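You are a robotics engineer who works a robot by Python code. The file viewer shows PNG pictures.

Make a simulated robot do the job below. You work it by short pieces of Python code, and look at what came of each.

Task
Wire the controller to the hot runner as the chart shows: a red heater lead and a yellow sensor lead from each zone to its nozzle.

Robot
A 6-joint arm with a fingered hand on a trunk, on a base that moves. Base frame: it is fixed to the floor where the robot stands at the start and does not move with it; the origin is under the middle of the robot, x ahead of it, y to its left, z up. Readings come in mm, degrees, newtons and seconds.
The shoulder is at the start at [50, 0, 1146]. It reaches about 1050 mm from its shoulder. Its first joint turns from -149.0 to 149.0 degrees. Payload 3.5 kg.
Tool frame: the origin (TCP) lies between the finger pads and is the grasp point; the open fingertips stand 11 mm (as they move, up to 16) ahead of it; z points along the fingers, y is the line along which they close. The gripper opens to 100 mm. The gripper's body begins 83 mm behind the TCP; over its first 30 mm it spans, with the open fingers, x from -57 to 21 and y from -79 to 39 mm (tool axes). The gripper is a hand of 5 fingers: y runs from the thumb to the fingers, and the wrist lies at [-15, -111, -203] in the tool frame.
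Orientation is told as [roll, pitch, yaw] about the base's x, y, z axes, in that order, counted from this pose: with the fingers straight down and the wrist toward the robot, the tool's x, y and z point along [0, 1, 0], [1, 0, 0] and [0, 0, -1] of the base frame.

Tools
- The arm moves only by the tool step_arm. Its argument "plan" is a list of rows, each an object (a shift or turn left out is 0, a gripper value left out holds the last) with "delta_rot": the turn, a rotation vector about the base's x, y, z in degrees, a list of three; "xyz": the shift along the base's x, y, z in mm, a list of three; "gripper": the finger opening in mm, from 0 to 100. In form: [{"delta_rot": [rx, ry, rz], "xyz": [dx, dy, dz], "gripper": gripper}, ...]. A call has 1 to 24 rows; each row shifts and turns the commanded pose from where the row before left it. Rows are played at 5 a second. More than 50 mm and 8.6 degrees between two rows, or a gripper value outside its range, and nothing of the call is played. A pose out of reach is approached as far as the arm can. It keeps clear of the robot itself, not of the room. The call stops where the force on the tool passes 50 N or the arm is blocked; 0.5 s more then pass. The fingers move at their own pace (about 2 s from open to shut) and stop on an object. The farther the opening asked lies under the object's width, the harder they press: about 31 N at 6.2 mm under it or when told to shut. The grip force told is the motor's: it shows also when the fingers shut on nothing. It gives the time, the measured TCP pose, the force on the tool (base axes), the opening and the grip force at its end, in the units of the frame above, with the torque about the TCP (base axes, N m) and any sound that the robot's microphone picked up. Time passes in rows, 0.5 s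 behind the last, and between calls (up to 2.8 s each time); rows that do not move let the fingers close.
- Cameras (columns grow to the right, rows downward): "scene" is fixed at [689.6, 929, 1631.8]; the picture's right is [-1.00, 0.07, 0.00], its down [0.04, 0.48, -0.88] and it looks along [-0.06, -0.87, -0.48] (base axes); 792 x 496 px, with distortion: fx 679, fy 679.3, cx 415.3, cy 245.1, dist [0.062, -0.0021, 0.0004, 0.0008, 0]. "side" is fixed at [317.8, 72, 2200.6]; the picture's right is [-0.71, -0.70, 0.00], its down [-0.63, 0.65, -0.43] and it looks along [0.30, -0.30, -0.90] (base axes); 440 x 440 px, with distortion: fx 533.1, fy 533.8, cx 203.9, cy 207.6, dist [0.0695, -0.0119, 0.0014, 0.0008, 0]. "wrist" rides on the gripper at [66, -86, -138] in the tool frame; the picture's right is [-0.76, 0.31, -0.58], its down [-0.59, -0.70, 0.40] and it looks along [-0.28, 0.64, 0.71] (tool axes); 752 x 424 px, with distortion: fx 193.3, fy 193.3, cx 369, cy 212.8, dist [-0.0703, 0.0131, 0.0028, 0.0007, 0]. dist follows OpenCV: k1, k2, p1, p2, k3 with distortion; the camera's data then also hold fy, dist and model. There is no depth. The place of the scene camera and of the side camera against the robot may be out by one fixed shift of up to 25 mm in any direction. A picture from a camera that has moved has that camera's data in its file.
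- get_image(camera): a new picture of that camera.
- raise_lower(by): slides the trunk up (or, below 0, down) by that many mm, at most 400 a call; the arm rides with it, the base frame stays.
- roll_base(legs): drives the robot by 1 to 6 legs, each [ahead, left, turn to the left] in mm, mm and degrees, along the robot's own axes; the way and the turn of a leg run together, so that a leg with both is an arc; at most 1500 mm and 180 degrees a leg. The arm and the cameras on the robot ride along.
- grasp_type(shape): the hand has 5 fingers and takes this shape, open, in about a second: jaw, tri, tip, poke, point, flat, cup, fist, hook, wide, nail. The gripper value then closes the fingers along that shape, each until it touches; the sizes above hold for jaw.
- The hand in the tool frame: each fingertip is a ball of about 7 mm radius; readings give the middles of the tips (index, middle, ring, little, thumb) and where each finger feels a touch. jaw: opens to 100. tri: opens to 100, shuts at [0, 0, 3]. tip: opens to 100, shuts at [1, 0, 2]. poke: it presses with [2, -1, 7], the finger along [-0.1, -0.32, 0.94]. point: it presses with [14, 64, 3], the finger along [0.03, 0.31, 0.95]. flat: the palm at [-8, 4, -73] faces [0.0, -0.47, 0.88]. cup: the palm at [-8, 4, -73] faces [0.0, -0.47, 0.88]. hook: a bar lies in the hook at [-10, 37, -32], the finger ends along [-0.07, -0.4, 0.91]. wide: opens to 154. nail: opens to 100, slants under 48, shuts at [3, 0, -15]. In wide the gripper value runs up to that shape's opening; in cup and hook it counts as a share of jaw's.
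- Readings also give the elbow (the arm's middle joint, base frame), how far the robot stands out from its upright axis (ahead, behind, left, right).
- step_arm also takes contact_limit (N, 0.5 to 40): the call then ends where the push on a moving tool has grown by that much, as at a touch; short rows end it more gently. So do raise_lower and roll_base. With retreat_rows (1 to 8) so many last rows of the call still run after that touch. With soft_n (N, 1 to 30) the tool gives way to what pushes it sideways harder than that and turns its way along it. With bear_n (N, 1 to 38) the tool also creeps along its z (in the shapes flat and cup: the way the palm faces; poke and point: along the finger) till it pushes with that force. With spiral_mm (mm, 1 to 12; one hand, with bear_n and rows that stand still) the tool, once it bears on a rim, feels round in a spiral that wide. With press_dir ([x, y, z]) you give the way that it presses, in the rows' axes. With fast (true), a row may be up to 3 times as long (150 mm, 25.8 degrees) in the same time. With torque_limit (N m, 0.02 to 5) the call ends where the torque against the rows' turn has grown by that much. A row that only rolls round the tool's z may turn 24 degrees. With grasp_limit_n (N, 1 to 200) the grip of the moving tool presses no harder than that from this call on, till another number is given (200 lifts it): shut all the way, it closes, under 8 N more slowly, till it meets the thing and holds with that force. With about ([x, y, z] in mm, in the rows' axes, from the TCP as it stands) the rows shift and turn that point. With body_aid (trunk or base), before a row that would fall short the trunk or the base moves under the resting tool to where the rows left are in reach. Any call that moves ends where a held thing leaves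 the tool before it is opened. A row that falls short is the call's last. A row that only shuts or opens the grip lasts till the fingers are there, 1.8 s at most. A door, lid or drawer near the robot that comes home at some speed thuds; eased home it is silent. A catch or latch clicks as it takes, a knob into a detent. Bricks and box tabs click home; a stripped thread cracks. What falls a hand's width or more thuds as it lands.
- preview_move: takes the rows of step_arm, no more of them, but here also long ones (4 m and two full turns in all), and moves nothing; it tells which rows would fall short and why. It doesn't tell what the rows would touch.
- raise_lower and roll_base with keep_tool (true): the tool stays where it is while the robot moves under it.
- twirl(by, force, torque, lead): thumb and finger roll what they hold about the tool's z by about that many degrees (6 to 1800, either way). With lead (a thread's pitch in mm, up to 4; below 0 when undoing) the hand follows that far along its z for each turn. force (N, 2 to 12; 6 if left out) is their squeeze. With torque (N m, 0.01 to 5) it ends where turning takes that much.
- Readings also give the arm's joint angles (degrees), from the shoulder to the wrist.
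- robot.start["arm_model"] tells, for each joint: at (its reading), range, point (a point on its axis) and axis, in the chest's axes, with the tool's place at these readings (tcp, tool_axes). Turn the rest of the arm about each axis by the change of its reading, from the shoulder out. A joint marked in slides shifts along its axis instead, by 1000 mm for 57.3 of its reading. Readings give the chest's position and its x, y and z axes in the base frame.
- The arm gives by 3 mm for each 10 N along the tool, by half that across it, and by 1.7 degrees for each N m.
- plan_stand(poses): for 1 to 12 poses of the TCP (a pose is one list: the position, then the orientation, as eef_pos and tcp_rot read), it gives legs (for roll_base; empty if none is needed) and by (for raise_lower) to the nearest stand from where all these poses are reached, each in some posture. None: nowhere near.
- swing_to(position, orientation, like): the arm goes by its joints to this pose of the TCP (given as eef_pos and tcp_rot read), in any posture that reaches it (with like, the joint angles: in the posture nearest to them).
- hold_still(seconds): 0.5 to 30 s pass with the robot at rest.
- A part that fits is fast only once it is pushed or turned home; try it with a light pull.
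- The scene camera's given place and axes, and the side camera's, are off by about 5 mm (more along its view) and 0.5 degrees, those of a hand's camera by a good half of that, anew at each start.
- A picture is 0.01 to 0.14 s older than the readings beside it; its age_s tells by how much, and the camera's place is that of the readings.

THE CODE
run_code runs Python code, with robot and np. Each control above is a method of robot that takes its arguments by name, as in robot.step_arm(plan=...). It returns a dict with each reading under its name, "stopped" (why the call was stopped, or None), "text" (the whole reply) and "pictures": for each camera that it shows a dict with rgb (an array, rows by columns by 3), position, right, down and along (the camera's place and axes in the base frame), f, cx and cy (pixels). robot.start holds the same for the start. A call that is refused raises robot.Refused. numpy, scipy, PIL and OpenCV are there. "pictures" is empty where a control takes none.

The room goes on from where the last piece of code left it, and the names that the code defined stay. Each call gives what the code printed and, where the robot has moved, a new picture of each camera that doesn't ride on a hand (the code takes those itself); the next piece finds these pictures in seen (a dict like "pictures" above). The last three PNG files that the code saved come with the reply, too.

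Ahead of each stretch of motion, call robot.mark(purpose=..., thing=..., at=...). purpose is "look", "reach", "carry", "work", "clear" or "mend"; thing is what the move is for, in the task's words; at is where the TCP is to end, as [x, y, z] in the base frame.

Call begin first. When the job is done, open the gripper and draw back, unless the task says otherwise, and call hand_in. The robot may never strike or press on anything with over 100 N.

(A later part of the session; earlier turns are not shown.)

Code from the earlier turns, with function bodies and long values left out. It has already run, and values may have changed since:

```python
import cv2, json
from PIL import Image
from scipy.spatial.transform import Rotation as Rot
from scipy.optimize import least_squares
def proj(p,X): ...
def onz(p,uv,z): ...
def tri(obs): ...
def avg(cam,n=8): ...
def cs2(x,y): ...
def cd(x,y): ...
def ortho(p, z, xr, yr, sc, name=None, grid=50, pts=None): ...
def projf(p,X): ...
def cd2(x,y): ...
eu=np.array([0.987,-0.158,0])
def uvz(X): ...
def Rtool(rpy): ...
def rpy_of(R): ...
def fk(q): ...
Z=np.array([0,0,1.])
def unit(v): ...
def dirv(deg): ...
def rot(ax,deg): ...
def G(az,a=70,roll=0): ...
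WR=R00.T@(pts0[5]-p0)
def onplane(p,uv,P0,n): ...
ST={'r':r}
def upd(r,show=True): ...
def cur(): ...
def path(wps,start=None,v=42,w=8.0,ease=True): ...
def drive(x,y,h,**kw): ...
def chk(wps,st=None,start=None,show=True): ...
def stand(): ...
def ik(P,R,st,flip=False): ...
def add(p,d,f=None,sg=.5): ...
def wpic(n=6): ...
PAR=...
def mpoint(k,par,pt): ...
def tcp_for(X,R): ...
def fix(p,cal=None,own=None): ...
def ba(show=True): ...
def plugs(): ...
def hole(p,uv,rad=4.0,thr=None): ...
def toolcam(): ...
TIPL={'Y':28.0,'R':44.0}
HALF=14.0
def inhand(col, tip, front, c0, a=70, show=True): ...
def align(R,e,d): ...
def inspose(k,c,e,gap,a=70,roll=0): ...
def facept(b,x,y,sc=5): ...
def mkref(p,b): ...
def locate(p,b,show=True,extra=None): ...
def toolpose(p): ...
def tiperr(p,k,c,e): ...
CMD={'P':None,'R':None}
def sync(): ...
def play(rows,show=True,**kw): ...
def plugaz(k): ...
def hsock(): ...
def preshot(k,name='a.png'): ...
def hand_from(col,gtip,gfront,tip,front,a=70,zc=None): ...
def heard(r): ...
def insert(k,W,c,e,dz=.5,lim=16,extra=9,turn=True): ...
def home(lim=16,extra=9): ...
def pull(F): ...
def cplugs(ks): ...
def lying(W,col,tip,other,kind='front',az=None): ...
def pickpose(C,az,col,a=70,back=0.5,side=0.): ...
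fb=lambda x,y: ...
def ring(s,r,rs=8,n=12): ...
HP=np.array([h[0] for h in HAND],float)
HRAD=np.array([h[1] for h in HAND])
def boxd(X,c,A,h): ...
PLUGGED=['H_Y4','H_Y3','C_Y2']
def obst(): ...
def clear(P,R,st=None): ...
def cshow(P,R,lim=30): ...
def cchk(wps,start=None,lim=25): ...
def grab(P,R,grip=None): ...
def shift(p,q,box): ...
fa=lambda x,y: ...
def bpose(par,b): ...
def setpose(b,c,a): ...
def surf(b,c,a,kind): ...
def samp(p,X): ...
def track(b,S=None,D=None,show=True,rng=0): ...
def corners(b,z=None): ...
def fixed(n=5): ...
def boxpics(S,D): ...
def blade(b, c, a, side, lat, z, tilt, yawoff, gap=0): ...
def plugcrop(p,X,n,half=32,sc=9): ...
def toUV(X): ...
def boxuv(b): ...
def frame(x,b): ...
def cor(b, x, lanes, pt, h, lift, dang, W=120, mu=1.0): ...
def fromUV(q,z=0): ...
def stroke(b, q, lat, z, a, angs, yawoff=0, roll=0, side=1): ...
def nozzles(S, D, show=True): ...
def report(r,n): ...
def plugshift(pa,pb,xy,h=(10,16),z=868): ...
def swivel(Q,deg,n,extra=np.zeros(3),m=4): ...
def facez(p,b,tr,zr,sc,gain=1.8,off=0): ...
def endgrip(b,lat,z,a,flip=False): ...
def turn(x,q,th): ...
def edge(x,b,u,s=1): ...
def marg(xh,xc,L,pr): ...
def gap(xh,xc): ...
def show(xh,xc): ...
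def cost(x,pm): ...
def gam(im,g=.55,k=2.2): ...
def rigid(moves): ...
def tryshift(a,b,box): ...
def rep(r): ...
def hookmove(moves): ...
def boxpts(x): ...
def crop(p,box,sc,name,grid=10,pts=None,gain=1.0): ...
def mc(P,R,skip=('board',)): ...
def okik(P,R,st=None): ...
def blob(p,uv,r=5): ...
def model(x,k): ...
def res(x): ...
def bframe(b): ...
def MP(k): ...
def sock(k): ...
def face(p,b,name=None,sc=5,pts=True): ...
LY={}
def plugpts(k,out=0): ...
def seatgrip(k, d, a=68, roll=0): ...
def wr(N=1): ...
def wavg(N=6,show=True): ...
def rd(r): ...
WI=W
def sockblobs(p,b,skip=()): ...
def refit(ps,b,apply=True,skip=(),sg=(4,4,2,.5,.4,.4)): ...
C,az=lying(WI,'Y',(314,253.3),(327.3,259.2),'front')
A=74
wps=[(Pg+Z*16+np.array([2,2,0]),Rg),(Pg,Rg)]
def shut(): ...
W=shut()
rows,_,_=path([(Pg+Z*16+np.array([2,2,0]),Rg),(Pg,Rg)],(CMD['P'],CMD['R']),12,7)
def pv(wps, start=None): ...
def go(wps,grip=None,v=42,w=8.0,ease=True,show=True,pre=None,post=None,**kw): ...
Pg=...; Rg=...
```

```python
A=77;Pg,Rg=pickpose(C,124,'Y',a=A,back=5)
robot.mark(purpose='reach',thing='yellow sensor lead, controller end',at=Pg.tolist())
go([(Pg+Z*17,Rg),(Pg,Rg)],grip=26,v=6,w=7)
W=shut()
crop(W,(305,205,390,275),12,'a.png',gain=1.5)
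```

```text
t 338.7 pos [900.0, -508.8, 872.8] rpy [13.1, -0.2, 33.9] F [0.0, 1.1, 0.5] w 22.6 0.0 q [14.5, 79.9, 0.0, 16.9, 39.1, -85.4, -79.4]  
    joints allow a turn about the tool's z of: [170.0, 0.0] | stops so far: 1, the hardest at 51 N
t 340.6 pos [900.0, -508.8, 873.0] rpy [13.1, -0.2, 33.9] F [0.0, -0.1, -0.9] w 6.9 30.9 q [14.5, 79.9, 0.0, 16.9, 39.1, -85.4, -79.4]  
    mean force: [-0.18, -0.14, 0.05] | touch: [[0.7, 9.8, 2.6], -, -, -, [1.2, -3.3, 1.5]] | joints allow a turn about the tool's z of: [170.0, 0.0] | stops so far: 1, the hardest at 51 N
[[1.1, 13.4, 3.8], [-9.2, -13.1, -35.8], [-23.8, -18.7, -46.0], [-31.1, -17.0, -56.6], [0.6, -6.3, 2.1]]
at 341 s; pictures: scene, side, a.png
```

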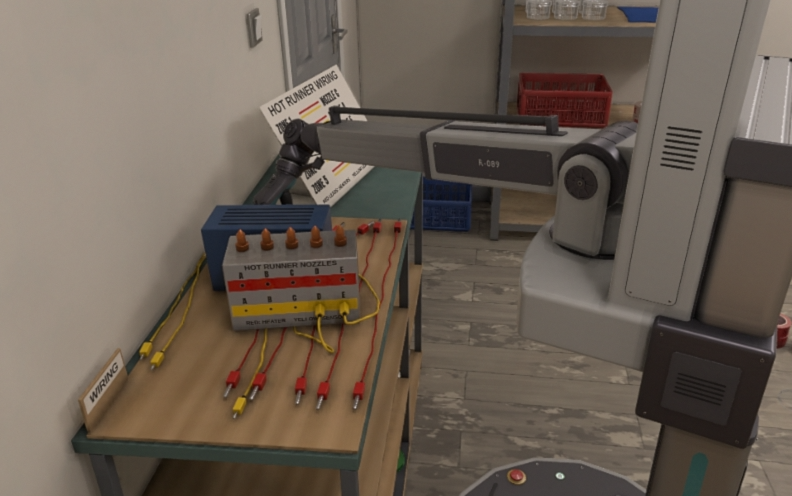

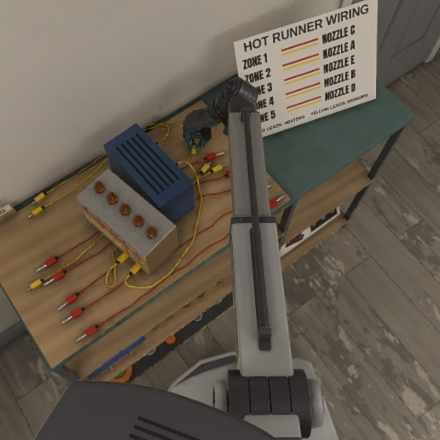

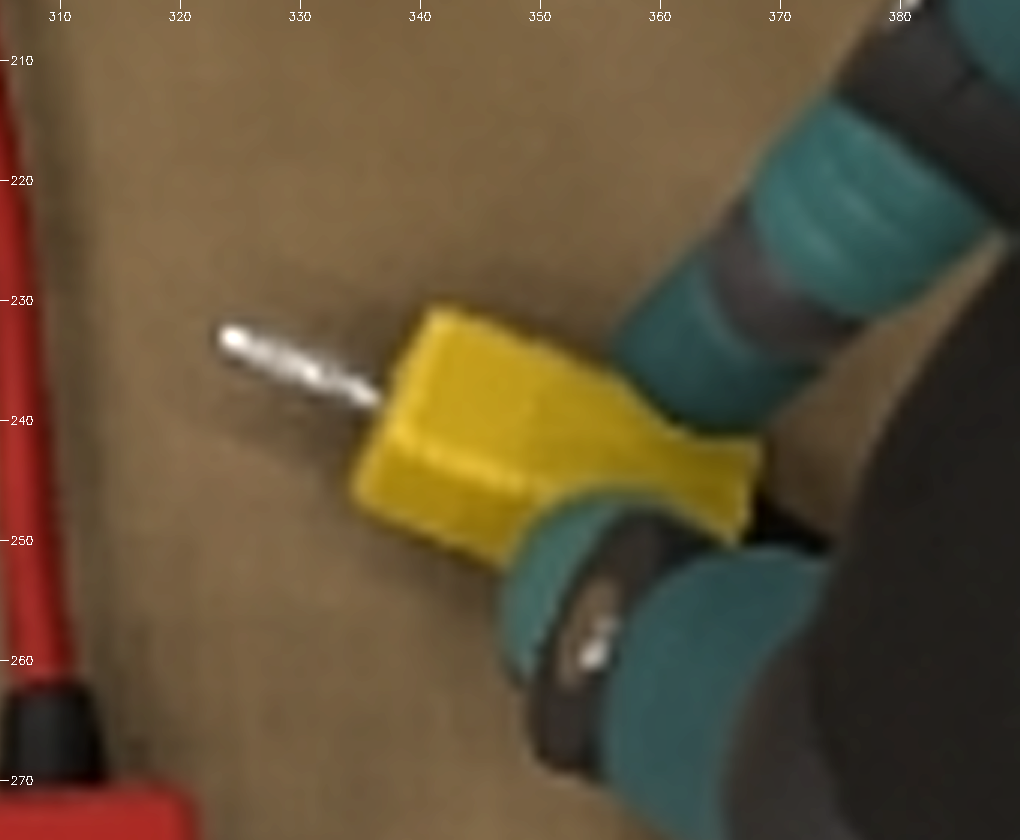

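```python
GT,GF=(323.0,232.5),(337.5,238.8)
HC,HE=hand_from('Y',GT,GF,GT,GF,A)
k='C_Y3';Pi,Ri=inspose(k,HC,HE,12,A);X,n=sock(k);P,R=cur()
wps=[(P+np.array([3,2,20]),G(117,A)),(Pi+n*24-Z*4-eu*4,G(95,A)),(Pi+n*7,Ri),(Pi,Ri)]
cchk(wps,lim=40)
robot.mark(purpose='carry',thing='yellow sensor plug to zone 4',at=Pi.tolist())
go(wps,v=14,w=7)
def preshot(k,name='a.png',loc=True):
    W=wpic();X,n=sock(k)
    if loc: locate(W,k[0])
    o1=crop(ST['gp'],(285,195,390,275),6.5,None,gain=1.5) if False else crop(ST['gp'],(295,200,380,270),8,None,gain=1.5);o2=crop(W,(295,200,380,270),8,None,gain=1.7,pts=proj(fix(W),X))
    f=face(W,k[0]);f=cv2.resize(f,(1360,int(f.shape[0]*1360/f.shape[1])))
    Image.fromarray(np.vstack([np.hstack([o1,o2]),f])).save(name);print(ST['r']['fingertips'])
    return W
W=preshot(k)
```

```text
c0 [5.4 1.8 7.2] len 14.0 finger mid y 3.5500000000000003
fwd,lat,up,yaw,pitch [ 0.2 -0.5 -0.1 -3.7 -0.5] res [ 0.3 -0.3 -0.4  0.3] c [5.1 2.  8.6] tip [32.2  0.2 15.1]
rows 7 ok min [  7.7  79.8 648.8  33.1 -85.2 -79.4] max [ 14.4  81.6 773.7  39.5 -56.8 -36.3]
clearance {'chart': (36, 'j6', 0), 'board': (18, 'thumb', 0), 'C_Y2': (4, 'thumb', 7), 'C_Y4': (23, 'pip', 7), 'C': (37, 'thumb', 7)}
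t 342.9 pos [925.5, -435.8, 913.7] rpy [14.1, 0.2, -9.3] F [-0.7, 0.1, -0.5] w 6.5 30.6 q [7.9, 81.5, 0.0, 9.8, 33.0, -57.2, -36.1]  
    touch: [[0.8, 10.7, 3.4], -, -, -, [0.3, -1.7, 2.3]] | joints allow a turn about the tool's z of: [150.0, -90.0] | stops so far: 1, the hardest at 51 N
own [-0.11, -0.96, -0.11, 0.3, 0.09, -0.1] corr 0.89
[[1.1, 13.4, 3.8], [-8.1, -15.6, -49.0], [-22.6, -18.9, -55.3], [-32.9, -17.3, -62.6], [0.6, -6.3, 2.1]]
at 343 s; pictures: scene, side, a.png
```

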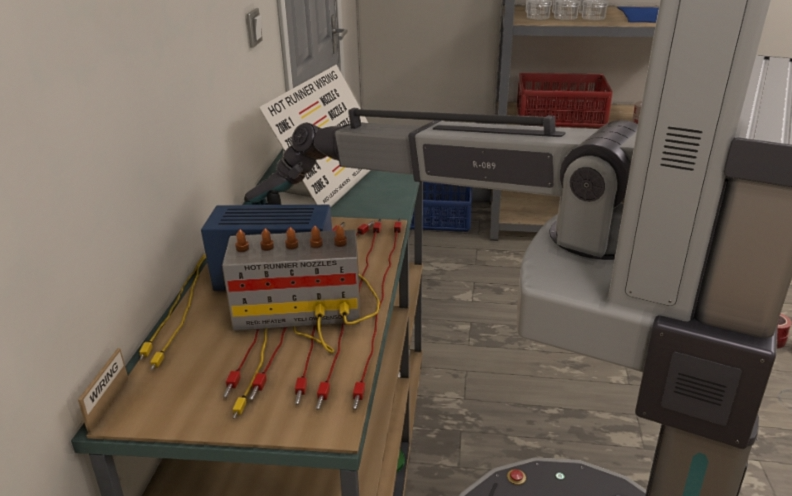

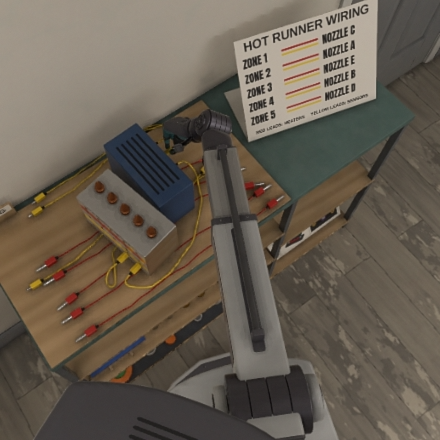

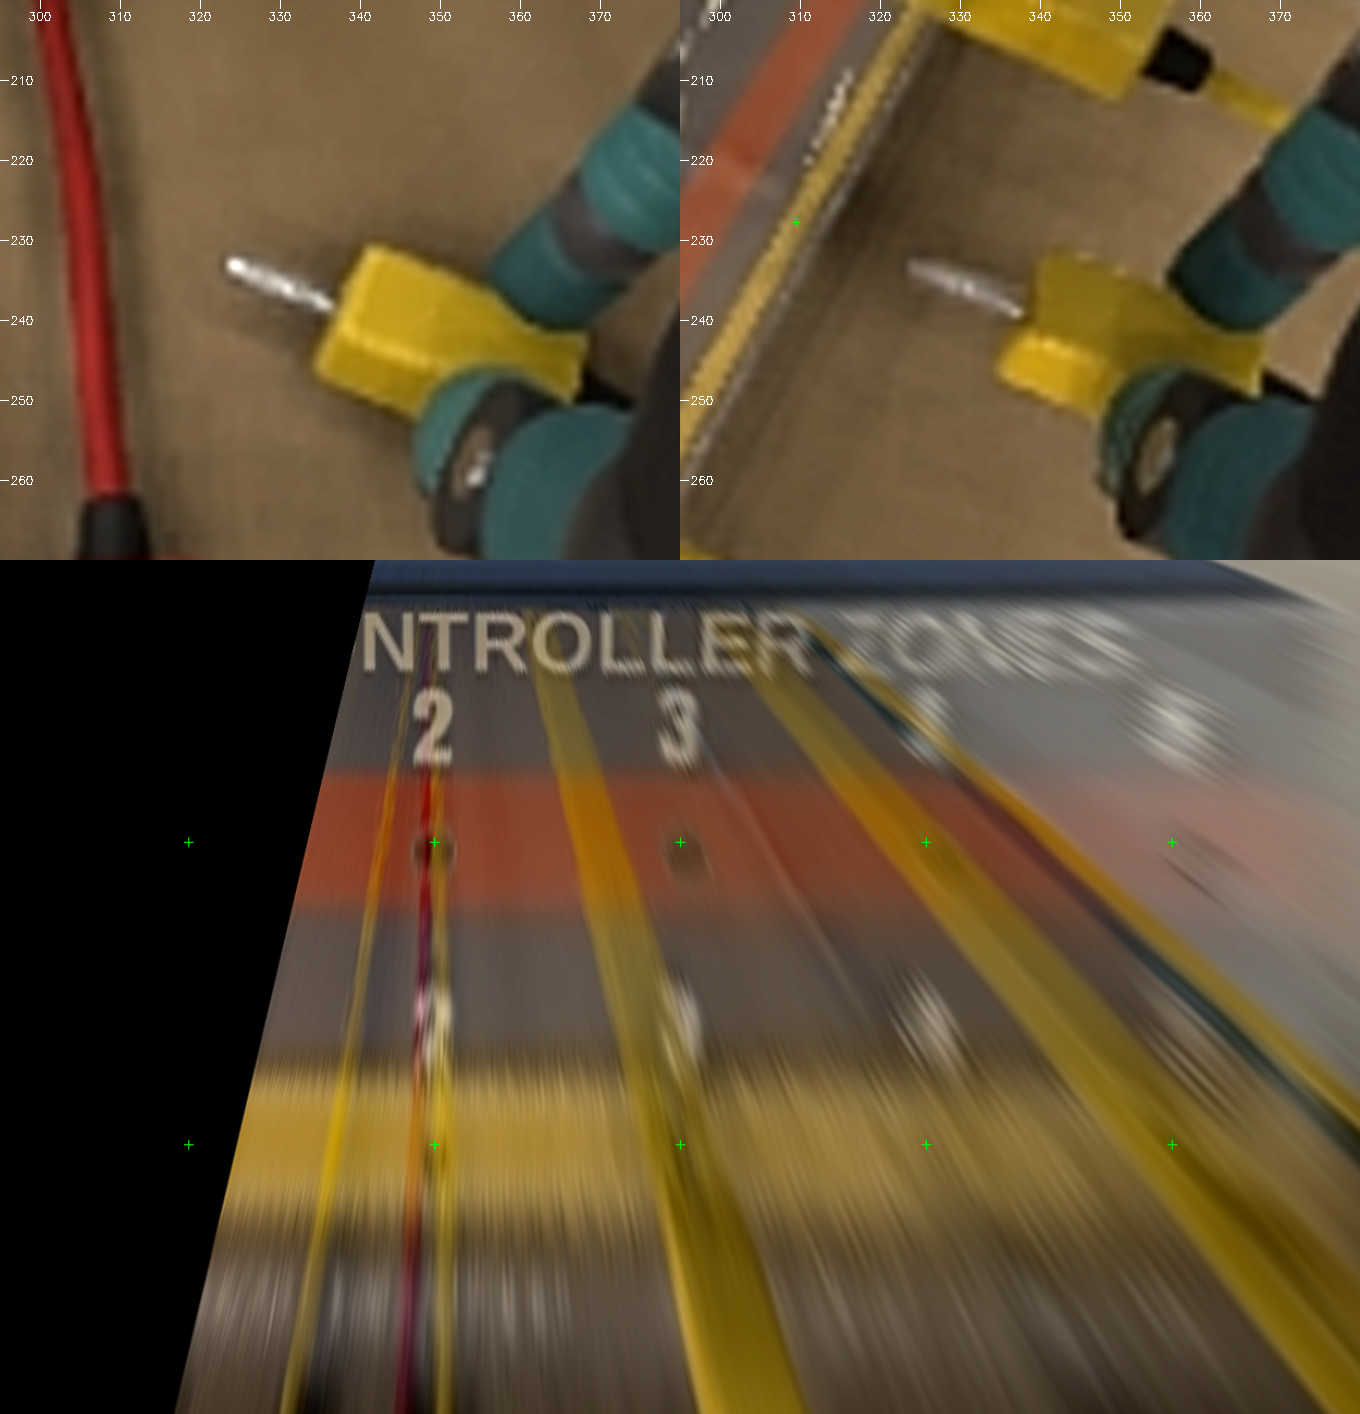

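```python
def rdk(r,show=True):
    I=ST['ins'];n=I['n'];y=I['y'];F=np.array(r.get('mean force',r['force']));M=np.array(r['moment']);My=(M[2]+F@np.cross(Z,n)*0.027)
    dep=(I['P0']-cur()[0])@n-I['gap']
    if show: print('depth %.1f axial %.1f side %.1f up %.1f yaw@pin %.3f'%(dep,F@n,F@y,F[2],My),'tips',r['fingertips'][0],r['fingertips'][4],heard(r),'STOP' if r['stopped'] else '')
    return F@n,F@y,My,dep
def enter(k,W,c,e,dz=.3,turn=True,depth=4,dl=0.):
    X,n=sock(k);PL=TIPL[k[2]]-HALF
    P,R=toolpose(W);Rn=align(R,e,-n) if turn else R
    tiperr(W,k,c,e)
    tip=P+Rn@(c+e*TIPL[k[2]]);v=tip-X-Z*dz-np.cross(Z,n)*dl;gap=v@n;lat=v-n*gap
    dr=np.degrees(Rot.from_matrix(Rn@R.T).as_rotvec())
    robot.mark(purpose='work',thing='%s plug into its socket'%('yellow sensor' if k[2]=='Y' else 'red heater'),at=(P-lat-n*(gap+PL)).tolist())
    g1=max(gap-4,0);P0=CMD['P'].copy();m=max(int(np.ceil(max(np.linalg.norm(lat),g1)/4)),1)
    rows=[{'xyz':((-lat-n*g1)/m).tolist(),'delta_rot':(dr/m).tolist()}]*m
    rem=gap-g1+depth;m=int(np.ceil(rem/2.5));rows+=[{'xyz':(-n*rem/m).tolist()}]*m
    y=np.cross(Z,n)*np.sign(np.cross(Z,n)@R[:,1]);ST['ins']=dict(k=k,P0=P0,gap=gap,n=n,PL=PL,y=y,side=0.)
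    r=play(rows,show=False,contact_limit=6);F,_,_,dep=rdk(r)
    return not r['stopped'] and F<4.5
def press(Fmax=14.5,first=4):
    I=ST['ins'];n,y=I['n'],I['y'];rem=I['PL']-5.5+I['gap']-(I['P0']-CMD['P'])@n+1.5;rows=[]
    if rem>0: m=int(np.ceil(rem/4));rows+=[{'xyz':(-n*rem/m).tolist()}]*m
    rows+=[{'xyz':(-n*2.5-y*1.4).tolist()}]*first;I['side']+=1.4*first
    r=play(rows,show=False,contact_limit=12);F,S_,My,dep=rdk(r);Fp=F
    for i in range(4):
        if heard(r) or F>Fmax: break
        lat=1.4 if S_<7 else 0.;I['side']+=lat
        r=play([{'xyz':(-n*2.4-y*lat).tolist()}],show=False);F,S_,My,dep=rdk(r)
        if F<Fp+.3 and F>12 and not heard(r): break
        Fp=F
    return bool(heard(r)),F,S_
def tug(F,S_):
    I=ST['ins'];n,y=I['n'],I['y'];d=.68*max(F,0)+3
    r=play([{'xyz':(n*d*.5+y*S_*.45).tolist()},{'xyz':(n*d*.5+y*S_*.25).tolist()},{},{}],show=False);F,_,_,dep=rdk(r);return F<-1.5
HC,HE=hand_from('Y',GT,GF,(323.3,232.7),(337.6,239.2),A)
ok=enter(k,W,HC,HE,dz=.2)
if ok:
    ok,F,S_=press()
    if ok: print('holds',tug(F,S_))
W=wpic(4);crop(W,(270,180,420,300),8,'a.png',gain=1.8)
```

```text
c0 [5.4 1.8 7.2] len 14.0 finger mid y 3.5500000000000003
fwd,lat,up,yaw,pitch [-0.1 -0.7 -0.2 -3.4 -0.5] res [ 0.2 -0.2 -0.1  0.1] c [4.8 1.8 8.6] tip [31.9  0.1 15.1]
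C_Y3 tip: right 0.77 up 0.81 gap 12.90 | axis right 0.5 up 0.9 deg
depth 2.6 axial 2.1 side 1.0 up 0.1 yaw@pin -0.013 tips [1.1, 13.4, 3.8] [0.6, -6.3, 2.1] [] 
depth 15.5 axial 11.2 side 2.9 up -0.4 yaw@pin -0.032 tips [0.2, 16.2, 3.3] [-1.1, -3.8, 1.1] ['heard: snap'] 
depth 12.7 axial -4.4 side 0.2 up -1.2 yaw@pin 0.116 tips [0.6, 16.0, 2.9] [2.3, -5.0, 2.9] [] 
holds True
at 347 s; pictures: scene, side, a.png
```

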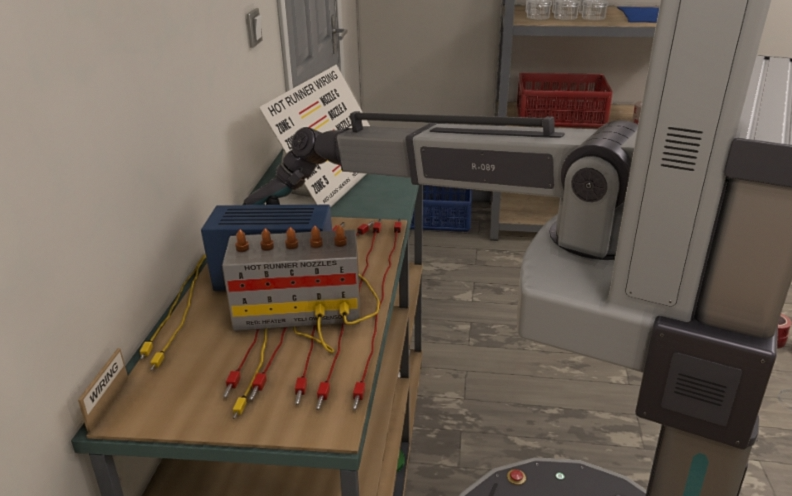

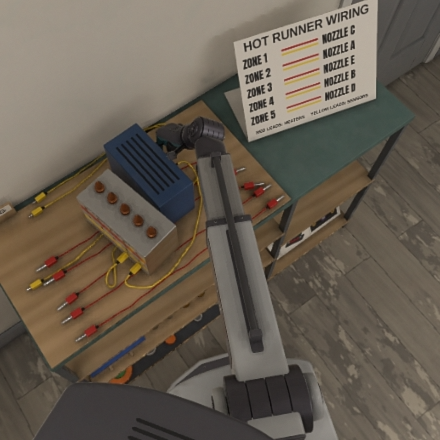

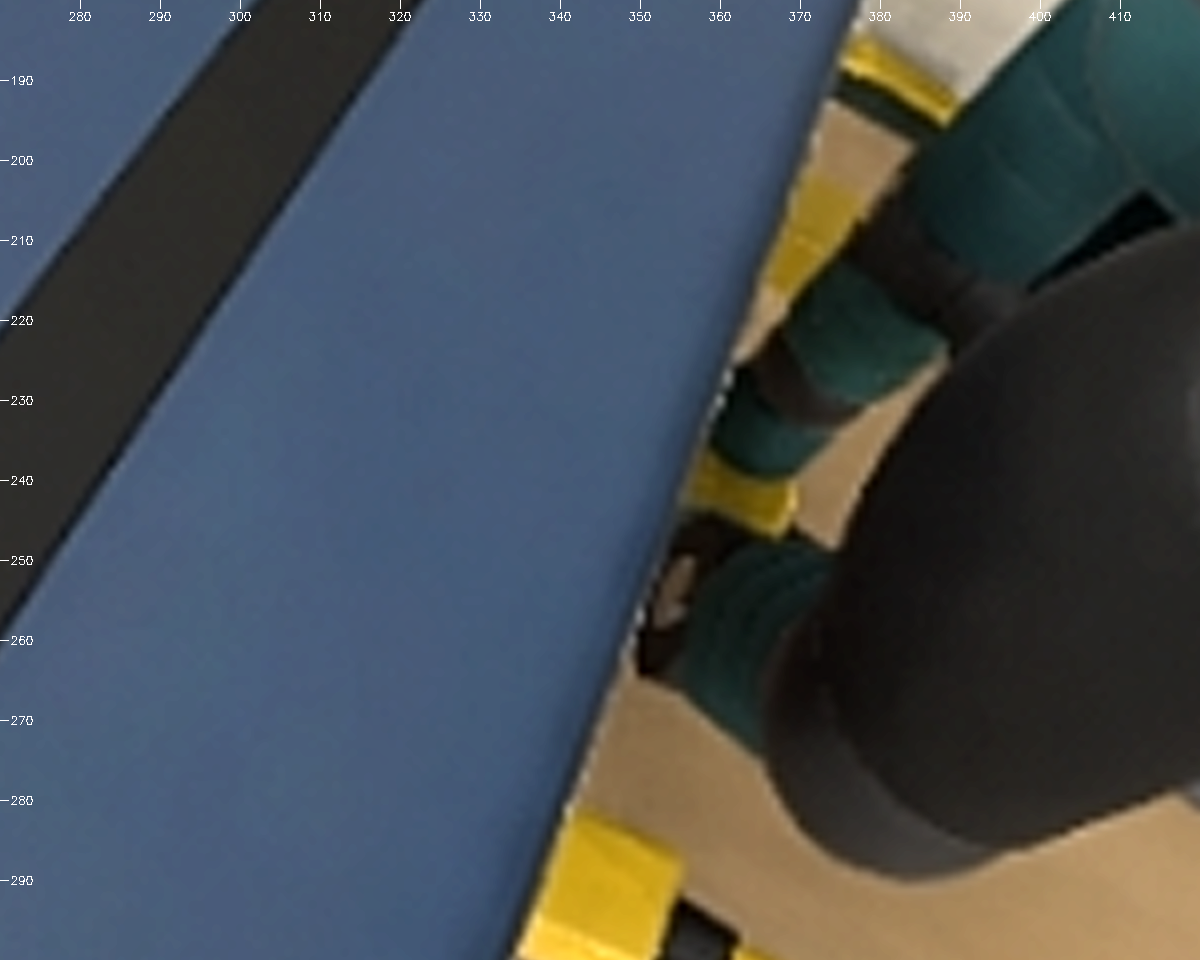

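```python
PLUGGED.append('C_Y3')
from scipy.optimize import minimize
BOOT=22.5
def tnz(X,b='C'):
    n=dirv(PAR[b+'a']);t=np.cross(Z,n);o=np.array([PAR[b+'x'],PAR[b+'y'],0]);X=np.array(X,float);return np.array([(X-o)@t,(X-o)@n,X[2]])
def fromtnz(q,b='C'):
    n=dirv(PAR[b+'a']);t=np.cross(Z,n);return np.array([PAR[b+'x'],PAR[b+'y'],0])+t*q[0]+n*q[1]+Z*q[2]
def need(B,e,E,r=7.):
    d=E-B;L=np.linalg.norm(d);th=np.arccos(np.clip(-e@d/L,-1,1));return L+r*(th-np.sin(th))
def plugpose(B,az,pit,roll,c,e,a):
    # tool pose that puts the boot's end at B, the plug heading az, nose up by pit, hand rolled about the plug
    d=dirv(az)*np.cos(np.radians(pit))+Z*np.sin(np.radians(pit));R=rot(d,roll)@align(G(az,a-pit),e,d)
    return B+d*BOOT-R@c,R,d
def planturn(k,E,c,e,a,B0,az0,az1,gap=4,pit1=0,N=6,margin=9,Lmax=None,yaw1=0,zmin=885,show=True,st=None):
    b=k[0];X,n=sock(k);TL=TIPL[k[2]];st=st or stand();azs=np.linspace(az0,az1+yaw1,N+2)
    d1=dirv(az1+yaw1)*np.cos(np.radians(pit1))+Z*np.sin(np.radians(pit1));B1=X+n*gap-d1*(TL+BOOT)
    x0=np.array([np.r_[B0+(B1-B0)*s+Z*15*np.sin(np.pi*s),pit1*s,0] for s in np.linspace(0,1,N+2)]);OB=obst()
    sh=np.array([st[0],st[1],st[3]])+rot(Z,st[2])@np.array([51.3,-2.2,0]);ss=np.arange(50,480,40);rad=np.r_[HRAD,np.where(ss<120,42,np.where(ss<260,52,62)),3,4,9,9]
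    def ev(x,az):
        P,R,d=plugpose(x[:3],az,x[3],x[4],c,e,a);w=P+R@WR
        pts=np.vstack([P+HP@R.T,w+ss[:,None]*unit(sh-w),x[:3]+d*(BOOT+TL-2),x[:3]+d*(BOOT+20),x[:3]+d*(BOOT+7),x[:3]+d*(BOOT-7)])
        cl=np.array([(boxd(pts,*OB[o])-rad).min() for o in OB]);return P,R,need(x[:3],d,E),cl,ik(P,R,st)
    Lm=Lmax or max(need(B0,dirv(az0),E),need(B1,d1,E))
    def res(v):
        x=x0.copy();x[1:-1]=v.reshape(N,5);o=[]
        for i in range(1,N+1):
            P,R,L,cl,q=ev(x[i],azs[i]);o+=[max(L-Lm,0)*1.5,max(zmin-x[i,2],0),max(495-q[2],0),max(q[2]-800,0),max(abs(q[4])-111,0)*2,max(abs(q[5])-166,0)*2]+list(np.maximum(margin-cl,0)*2)+[x[i,3]*.04,x[i,4]*.06]
        o+=list((np.diff(x,2,axis=0)*np.array([.15,.15,.15,.2,.2])).ravel());return np.array(o)
    so=least_squares(res,x0[1:-1].ravel(),diff_step=None,max_nfev=60);x=x0.copy();x[1:-1]=so.x.reshape(N,5);out=[]
    for i in range(N+2):
        P,R,L,cl,q=ev(x[i],azs[i]);out.append((P,R));j=cl.argmin()
        if show: print('az %4.0f boot'%azs[i],tnz(x[i,:3],b).round(),'pit %.0f roll %.0f need %.0f'%(x[i,3],x[i,4],L),list(OB)[j],round(cl[j]),q.round())
    return out
# where the loose plugs and their leads' exits are now
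q=fix(WI);EX={}
for nm,uv in (('R1',(291.5,181)),('Y4',(207,191)),('Y3',(240,187.5)),('R2',(232,188)),('R3',(171.5,196))):
    X=onz(q,[uv],862.5)[0];EX[nm]=X;print(nm,tnz(X).round())
crop(WI,(130,170,340,424),5,'a.png',gain=1.4)
```

```text
R1 [ 11.   1. 862.]
Y4 [-73.  -2. 862.]
Y3 [-44.  -1. 862.]
R2 [-51.  -1. 862.]
R3 [-100.   -3.  862.]
at 347 s; pictures: a.png
```

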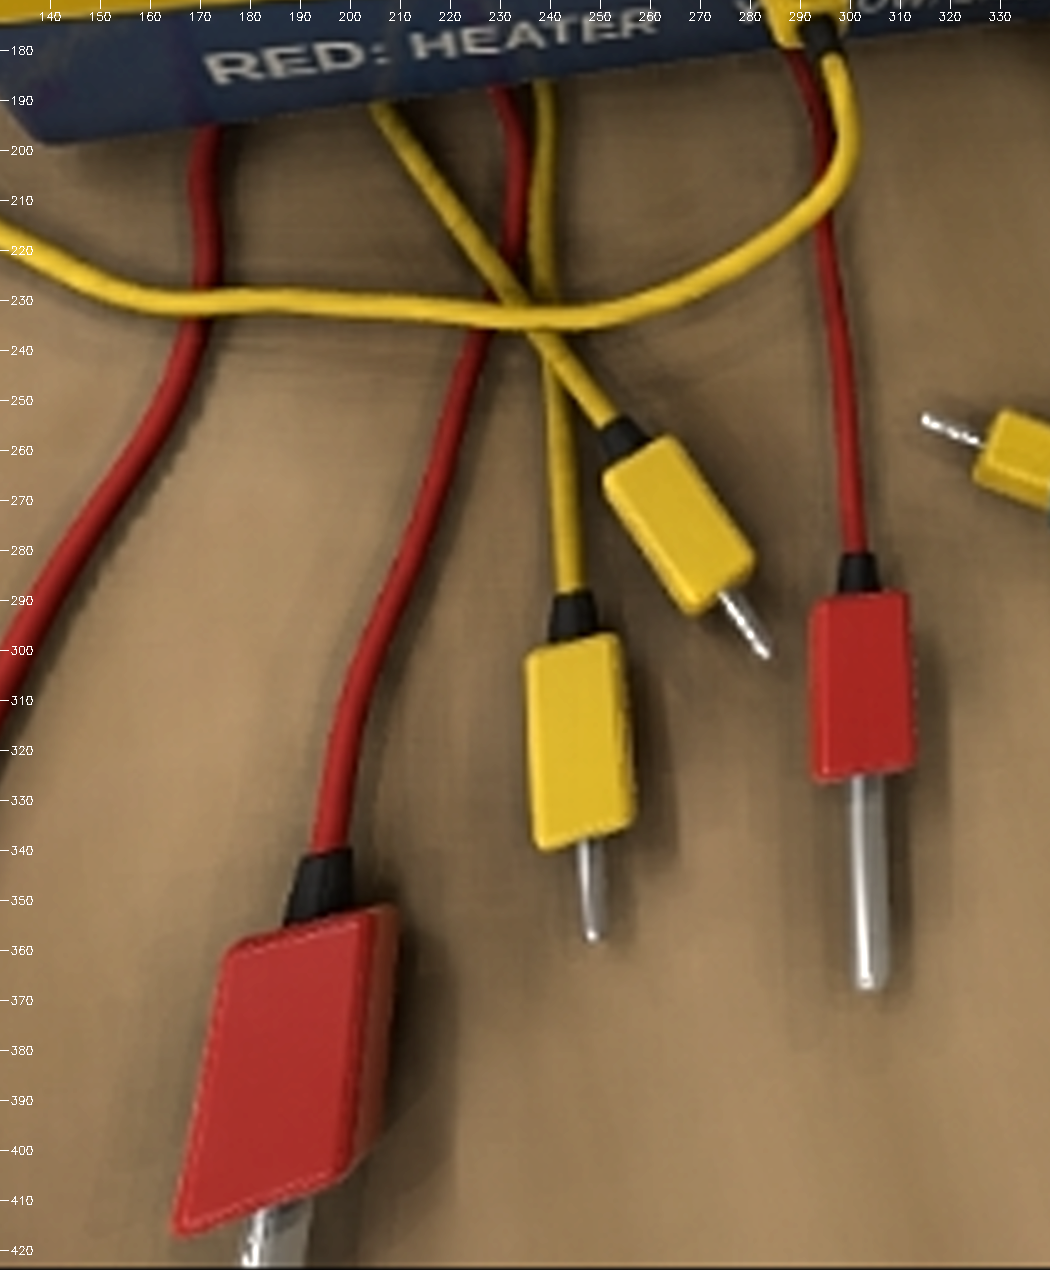

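```python
def lying2(W,col,tip,boot):
    A_,B_=onz(fix(W),[tip,boot],PAR['zb']+PAR['h'+col]);e=unit(A_-B_);C=(A_-e*TIPL[col]+B_+e*BOOT)/2;az=float(np.degrees(np.arctan2(e[1],e[0])));print('plug',C,'az %.1f len %.1f'%(az,np.linalg.norm(A_-B_)),'boot',tnz(B_,'C' if C[1]<-270 else 'H').round());return C,az
LY['Y4']=lying2(WI,'Y',(283.7,301.5),(252.5,254.5));LY['Y3']=lying2(WI,'Y',(248.3,358.3),(243.7,288));LY['R1']=lying2(WI,'R',(303,368),(301,280.5));print(tnz(onz(fix(WI),[(195.3,340)],868.5)[0]))
C,az=LY['Y4']
for a in (78,82,85,88):
    Pg,Rg=pickpose(C,az,'Y',a=a,back=4);print(a,okik(Pg,Rg),mc(Pg,Rg),mc(Pg+Z*30,Rg),ik(Pg,Rg,stand()).round())
a=83;c=np.array([4.5,1,7]);e=np.array([np.sin(np.radians(a)),0,np.cos(np.radians(a))])
for pit in (0,15):
    print('pit',pit);w=planturn('C_Y0',EX['Y4'],c,e,a,C-dirv(az)*BOOT+Z*15,az,PAR['Ca']+180,pit1=pit,zmin=888)
```

```text
plug [ 832.4 -480.   867.5] az -82.2 len 49.9 boot [-50.  78. 867.]
plug [ 807.4 -503.5  867.5] az -106.6 len 50.2 boot [-63. 103. 867.]
plug [ 846.5 -518.9  868.5] az -115.4 len 65.8 boot [-20. 116. 868.]
[-99.3 125.3 868.5]
78 True (-2, 'C', 'wrist') (11, 'C', 'wrist') [  -4.   79.  724.  -29. -105.  149.]
82 True (8, 'C', 'wrist') (19, 'C', 'heel') [  -3.   80.  731.  -27. -106.  146.]
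85 True (15, 'C', 'wrist') (24, 'C', 'heel') [  -2.   80.  737.  -25. -107.  144.]
88 True (23, 'C', 'wrist') (30, 'C', 'heel') [  -1.   80.  743.  -24. -109.  142.]
pit 0
az  -82 boot [-50.  78. 882.] pit 0 roll 0 need 86 board 13 [  -3.   81.  731.  -27. -108.  145.]
az  -58 boot [-55.  76. 892.] pit -2 roll 3 need 86 C 9 [ -3.  82. 684. -31. -96. 124.]
az  -35 boot [-60.  73. 900.] pit -3 roll 6 need 86 C 9 [ -3.  82. 640. -32. -85. 103.]
az  -11 boot [-65.  69. 905.] pit -3 roll 6 need 87 C 10 [ -3.  82. 596. -31. -72.  83.]
az   13 boot [-71.  65. 907.] pit -3 roll 4 need 87 C 11 [ -1.  81. 553. -25. -58.  59.]
az   37 boot [-77.  60. 908.] pit -2 roll 3 need 87 C 9 [  3.  81. 522. -10. -47.  27.]
az   61 boot [-84.  56. 908.] pit -1 roll 1 need 88 C 9 [  8.  80. 512.  14. -46. -13.]
az   85 boot [-91.  54. 910.] pit 0 roll 0 need 88 C 3 [ 13.  80. 527.  32. -57. -48.]
pit 15
az  -82 boot [-50.  78. 882.] pit 0 roll 0 need 86 board 13 [  -3.   81.  731.  -27. -108.  145.]
az  -58 boot [-56.  76. 890.] pit -2 roll 4 need 85 C 9 [ -3.  81. 681. -30. -96. 124.]
az  -35 boot [-62.  75. 895.] pit -3 roll 7 need 86 C 9 [ -3.  82. 636. -31. -83. 103.]
az  -11 boot [-68.  71. 899.] pit -2 roll 8 need 86 C 9 [ -2.  82. 592. -29. -70.  82.]
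az   13 boot [-74.  67. 900.] pit 1 roll 6 need 86 C 9 [  1.  81. 549. -21. -56.  57.]
az   37 boot [-80.  63. 900.] pit 4 roll 4 need 85 C 18 [  6.  80. 520.  -1. -45.  22.]
az   61 boot [-85.  58. 899.] pit 9 roll 2 need 83 C 11 [ 12.  79. 524.  27. -49. -20.]
az   85 boot [-91.  53. 897.] pit 15 roll 0 need 78 C 3 [ 17.  78. 564.  43. -67. -48.]
at 347 s; pictures: none, as the robot has not moved
```

```python
def letgo(op=24):
    I=ST['ins'];play([{'xyz':(-I['n']*2.3).tolist(),'gripper':op},{}],show=False);sync();return cur()
C,az=LY['Y4'];A=84;Pg,Rg=pickpose(C,az,'Y',a=A,back=4)
robot.mark(purpose='reach',thing='yellow sensor lead for zone 1',at=Pg.tolist())
P,R=letgo(23);n=ST['ins']['n']
wps=[(P+n*10+Z*24,R),(fromtnz((10,85,950)),G(30,82)),(fromtnz((-35,108,940)),G(-40,84)),(Pg+Z*32+n*3,Rg)]
cchk(wps,lim=25)
go(wps,v=22,w=8.4)
W=wpic(5);WJ=W
Image.fromarray(cv2.resize(np.clip(W['rgb']*1.3,0,255).astype(np.uint8),None,fx=1.9,fy=1.9,interpolation=cv2.INTER_CUBIC)).save('b.png')
crop(W,(280,200,400,310),10,'a.png',gain=1.5,pts=proj(fix(W),[C,C+dirv(az)*28,C+dirv(az)*14]))
```

```text
rows 23 ok min [  -3.5   81.4  589.   -37.6 -109.3  -35.3] max [  6.7  84.8 730.7  32.2 -47.2 143.3]
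clearance {'C': (14, 'thumb', 0), 'C_Y2': (2, 'thumb', 0), 'C_Y4': (19, 'pip', 0), 'C_Y3': (18, 'pip', 0)}
t 352.7 pos [831.3, -476.4, 904.9] rpy [6.4, -0.3, -172.5] F [-0.4, -0.4, 0.0] w 23.7 0.0 q [-2.1, 82.2, 0.0, 14.4, -26.6, -109.3, 143.8]  
    joints allow a turn about the tool's z of: [30.0, -310.0] | stops so far: 1, the hardest at 51 N
at 353 s; pictures: scene, side, b.png, a.png
```

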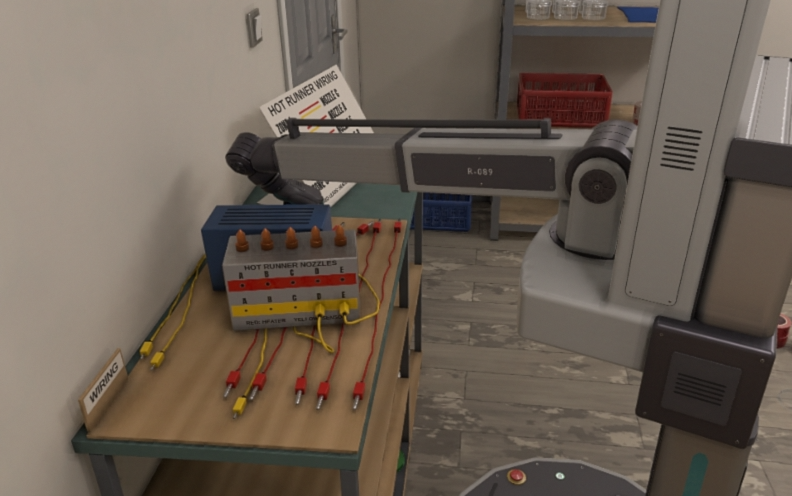

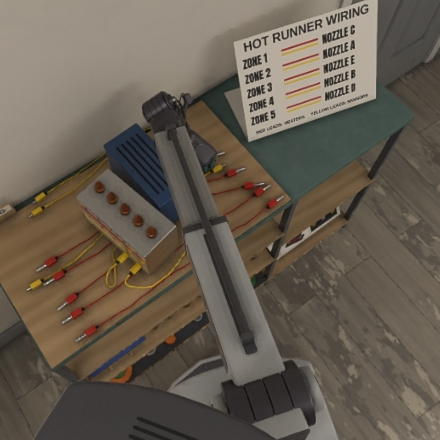

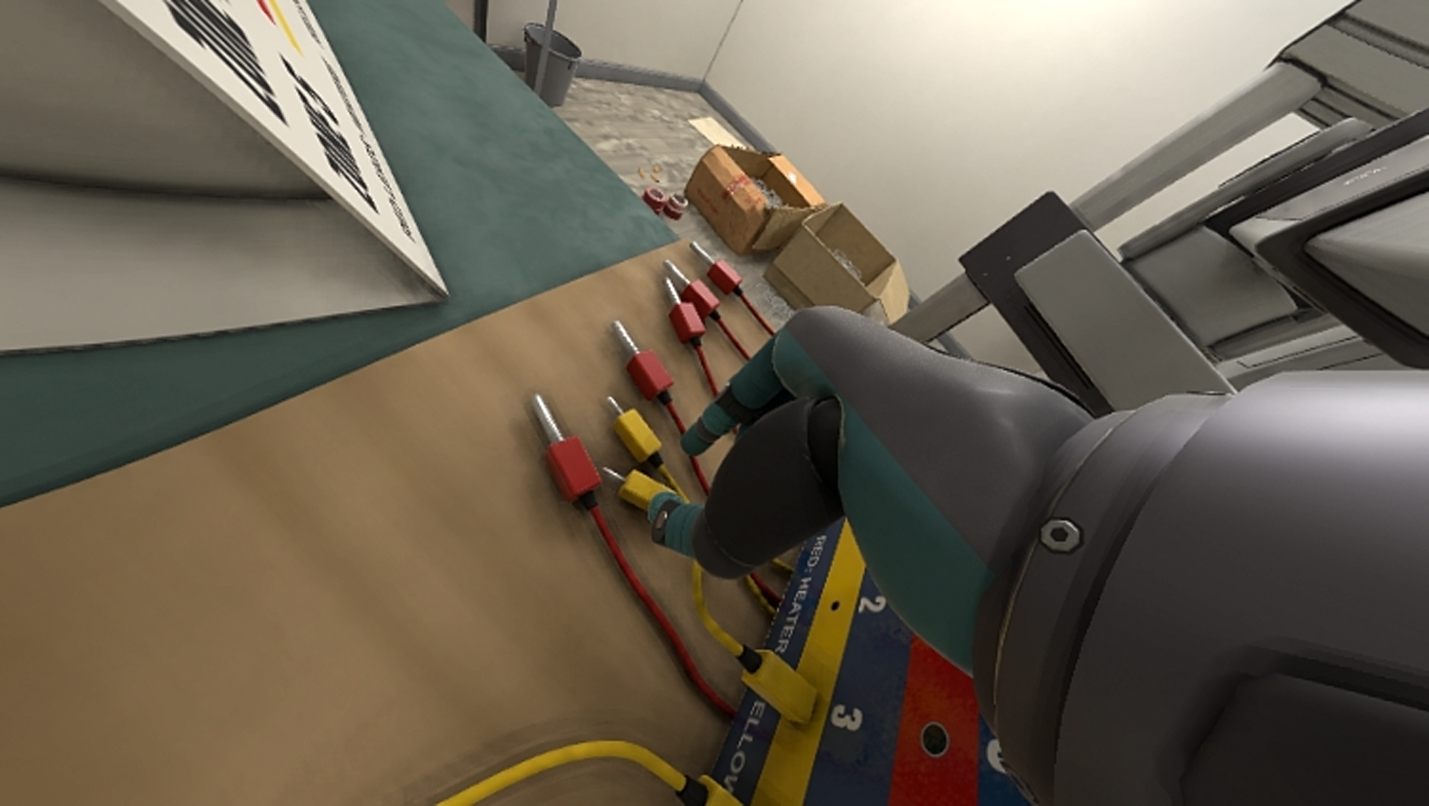

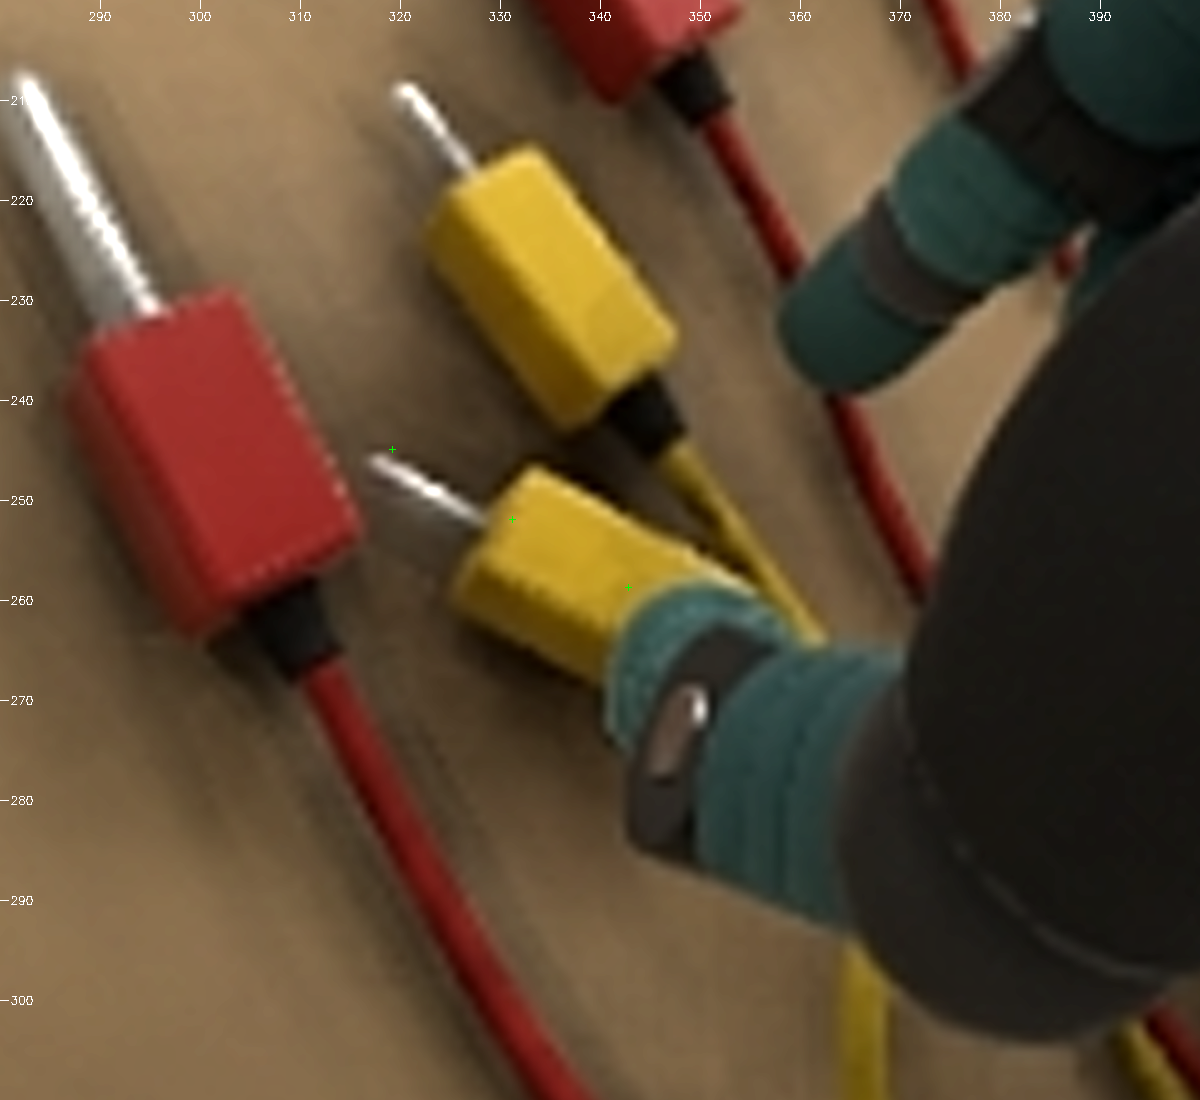

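```python
C,az=lying(WJ,'Y',(316.8,245.7),(328.8,252.5),'front');e=dirv(az);lat=np.cross(Z,e)
print('Y3 lead',[(round((p-C)@e),round((p-C)@lat)) for p in onz(fix(WJ),[(347,245),(354,254.5),(361,264)],865)])
LY['Y3b']=lying2(WJ,'Y',(319.7,208.3),(347,245));LY['R1b']=lying2(WJ,'R',(281.5,207.5),(311.3,266.3))
Pg,Rg=pickpose(C,-82.5,'Y',a=A,back=3.5)
go([(Pg+Z*14,Rg),(Pg,Rg)],v=10)
W=shut()
crop(W,(295,200,390,275),12,'a.png',gain=1.5)
```

```text
plug [ 834.3 -481.6  867.5] az -81.4 len 13.8
Y3 lead [(-1, -19), (-12, -13), (-23, -8)]
plug [ 810.  -505.6  867.5] az -107.4 len 50.3 boot [-60. 105. 867.]
plug [ 848.9 -521.1  868.5] az -115.8 len 65.4 boot [-17. 118. 868.]
t 354.2 pos [832.6, -476.1, 874.5] rpy [6.4, 0.1, -172.4] F [0.2, 0.4, 3.8] w 23.7 0.0 q [-2.1, 79.9, 0.0, 14.7, -26.0, -107.0, 145.0]  
    touch: [[1.8, 19.1, 8.7], -, -, -, -] | joints allow a turn about the tool's z of: [30.0, -310.0] | stops so far: 1, the hardest at 51 N
t 356.3 pos [832.3, -476.1, 874.2] rpy [6.4, 0.1, -172.4] F [0.0, 1.7, 3.0] w 11.1 31.1 q [-2.1, 79.8, 0.0, 14.7, -26.0, -106.9, 145.0]  
    mean force: [-0.19, 0.9, 3.55] | touch: [[1.2, 13.3, 1.3], -, -, -, [0.8, 0.3, 2.3]] | joints allow a turn about the tool's z of: [30.0, -310.0] | stops so far: 1, the hardest at 51 N
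[[0.9, 14.9, 3.3], [-9.1, -12.3, -36.3], [-23.3, -18.5, -46.4], [-31.4, -17.1, -55.1], [2.0, -5.2, 1.2]]
at 357 s; pictures: scene, side, a.png
```

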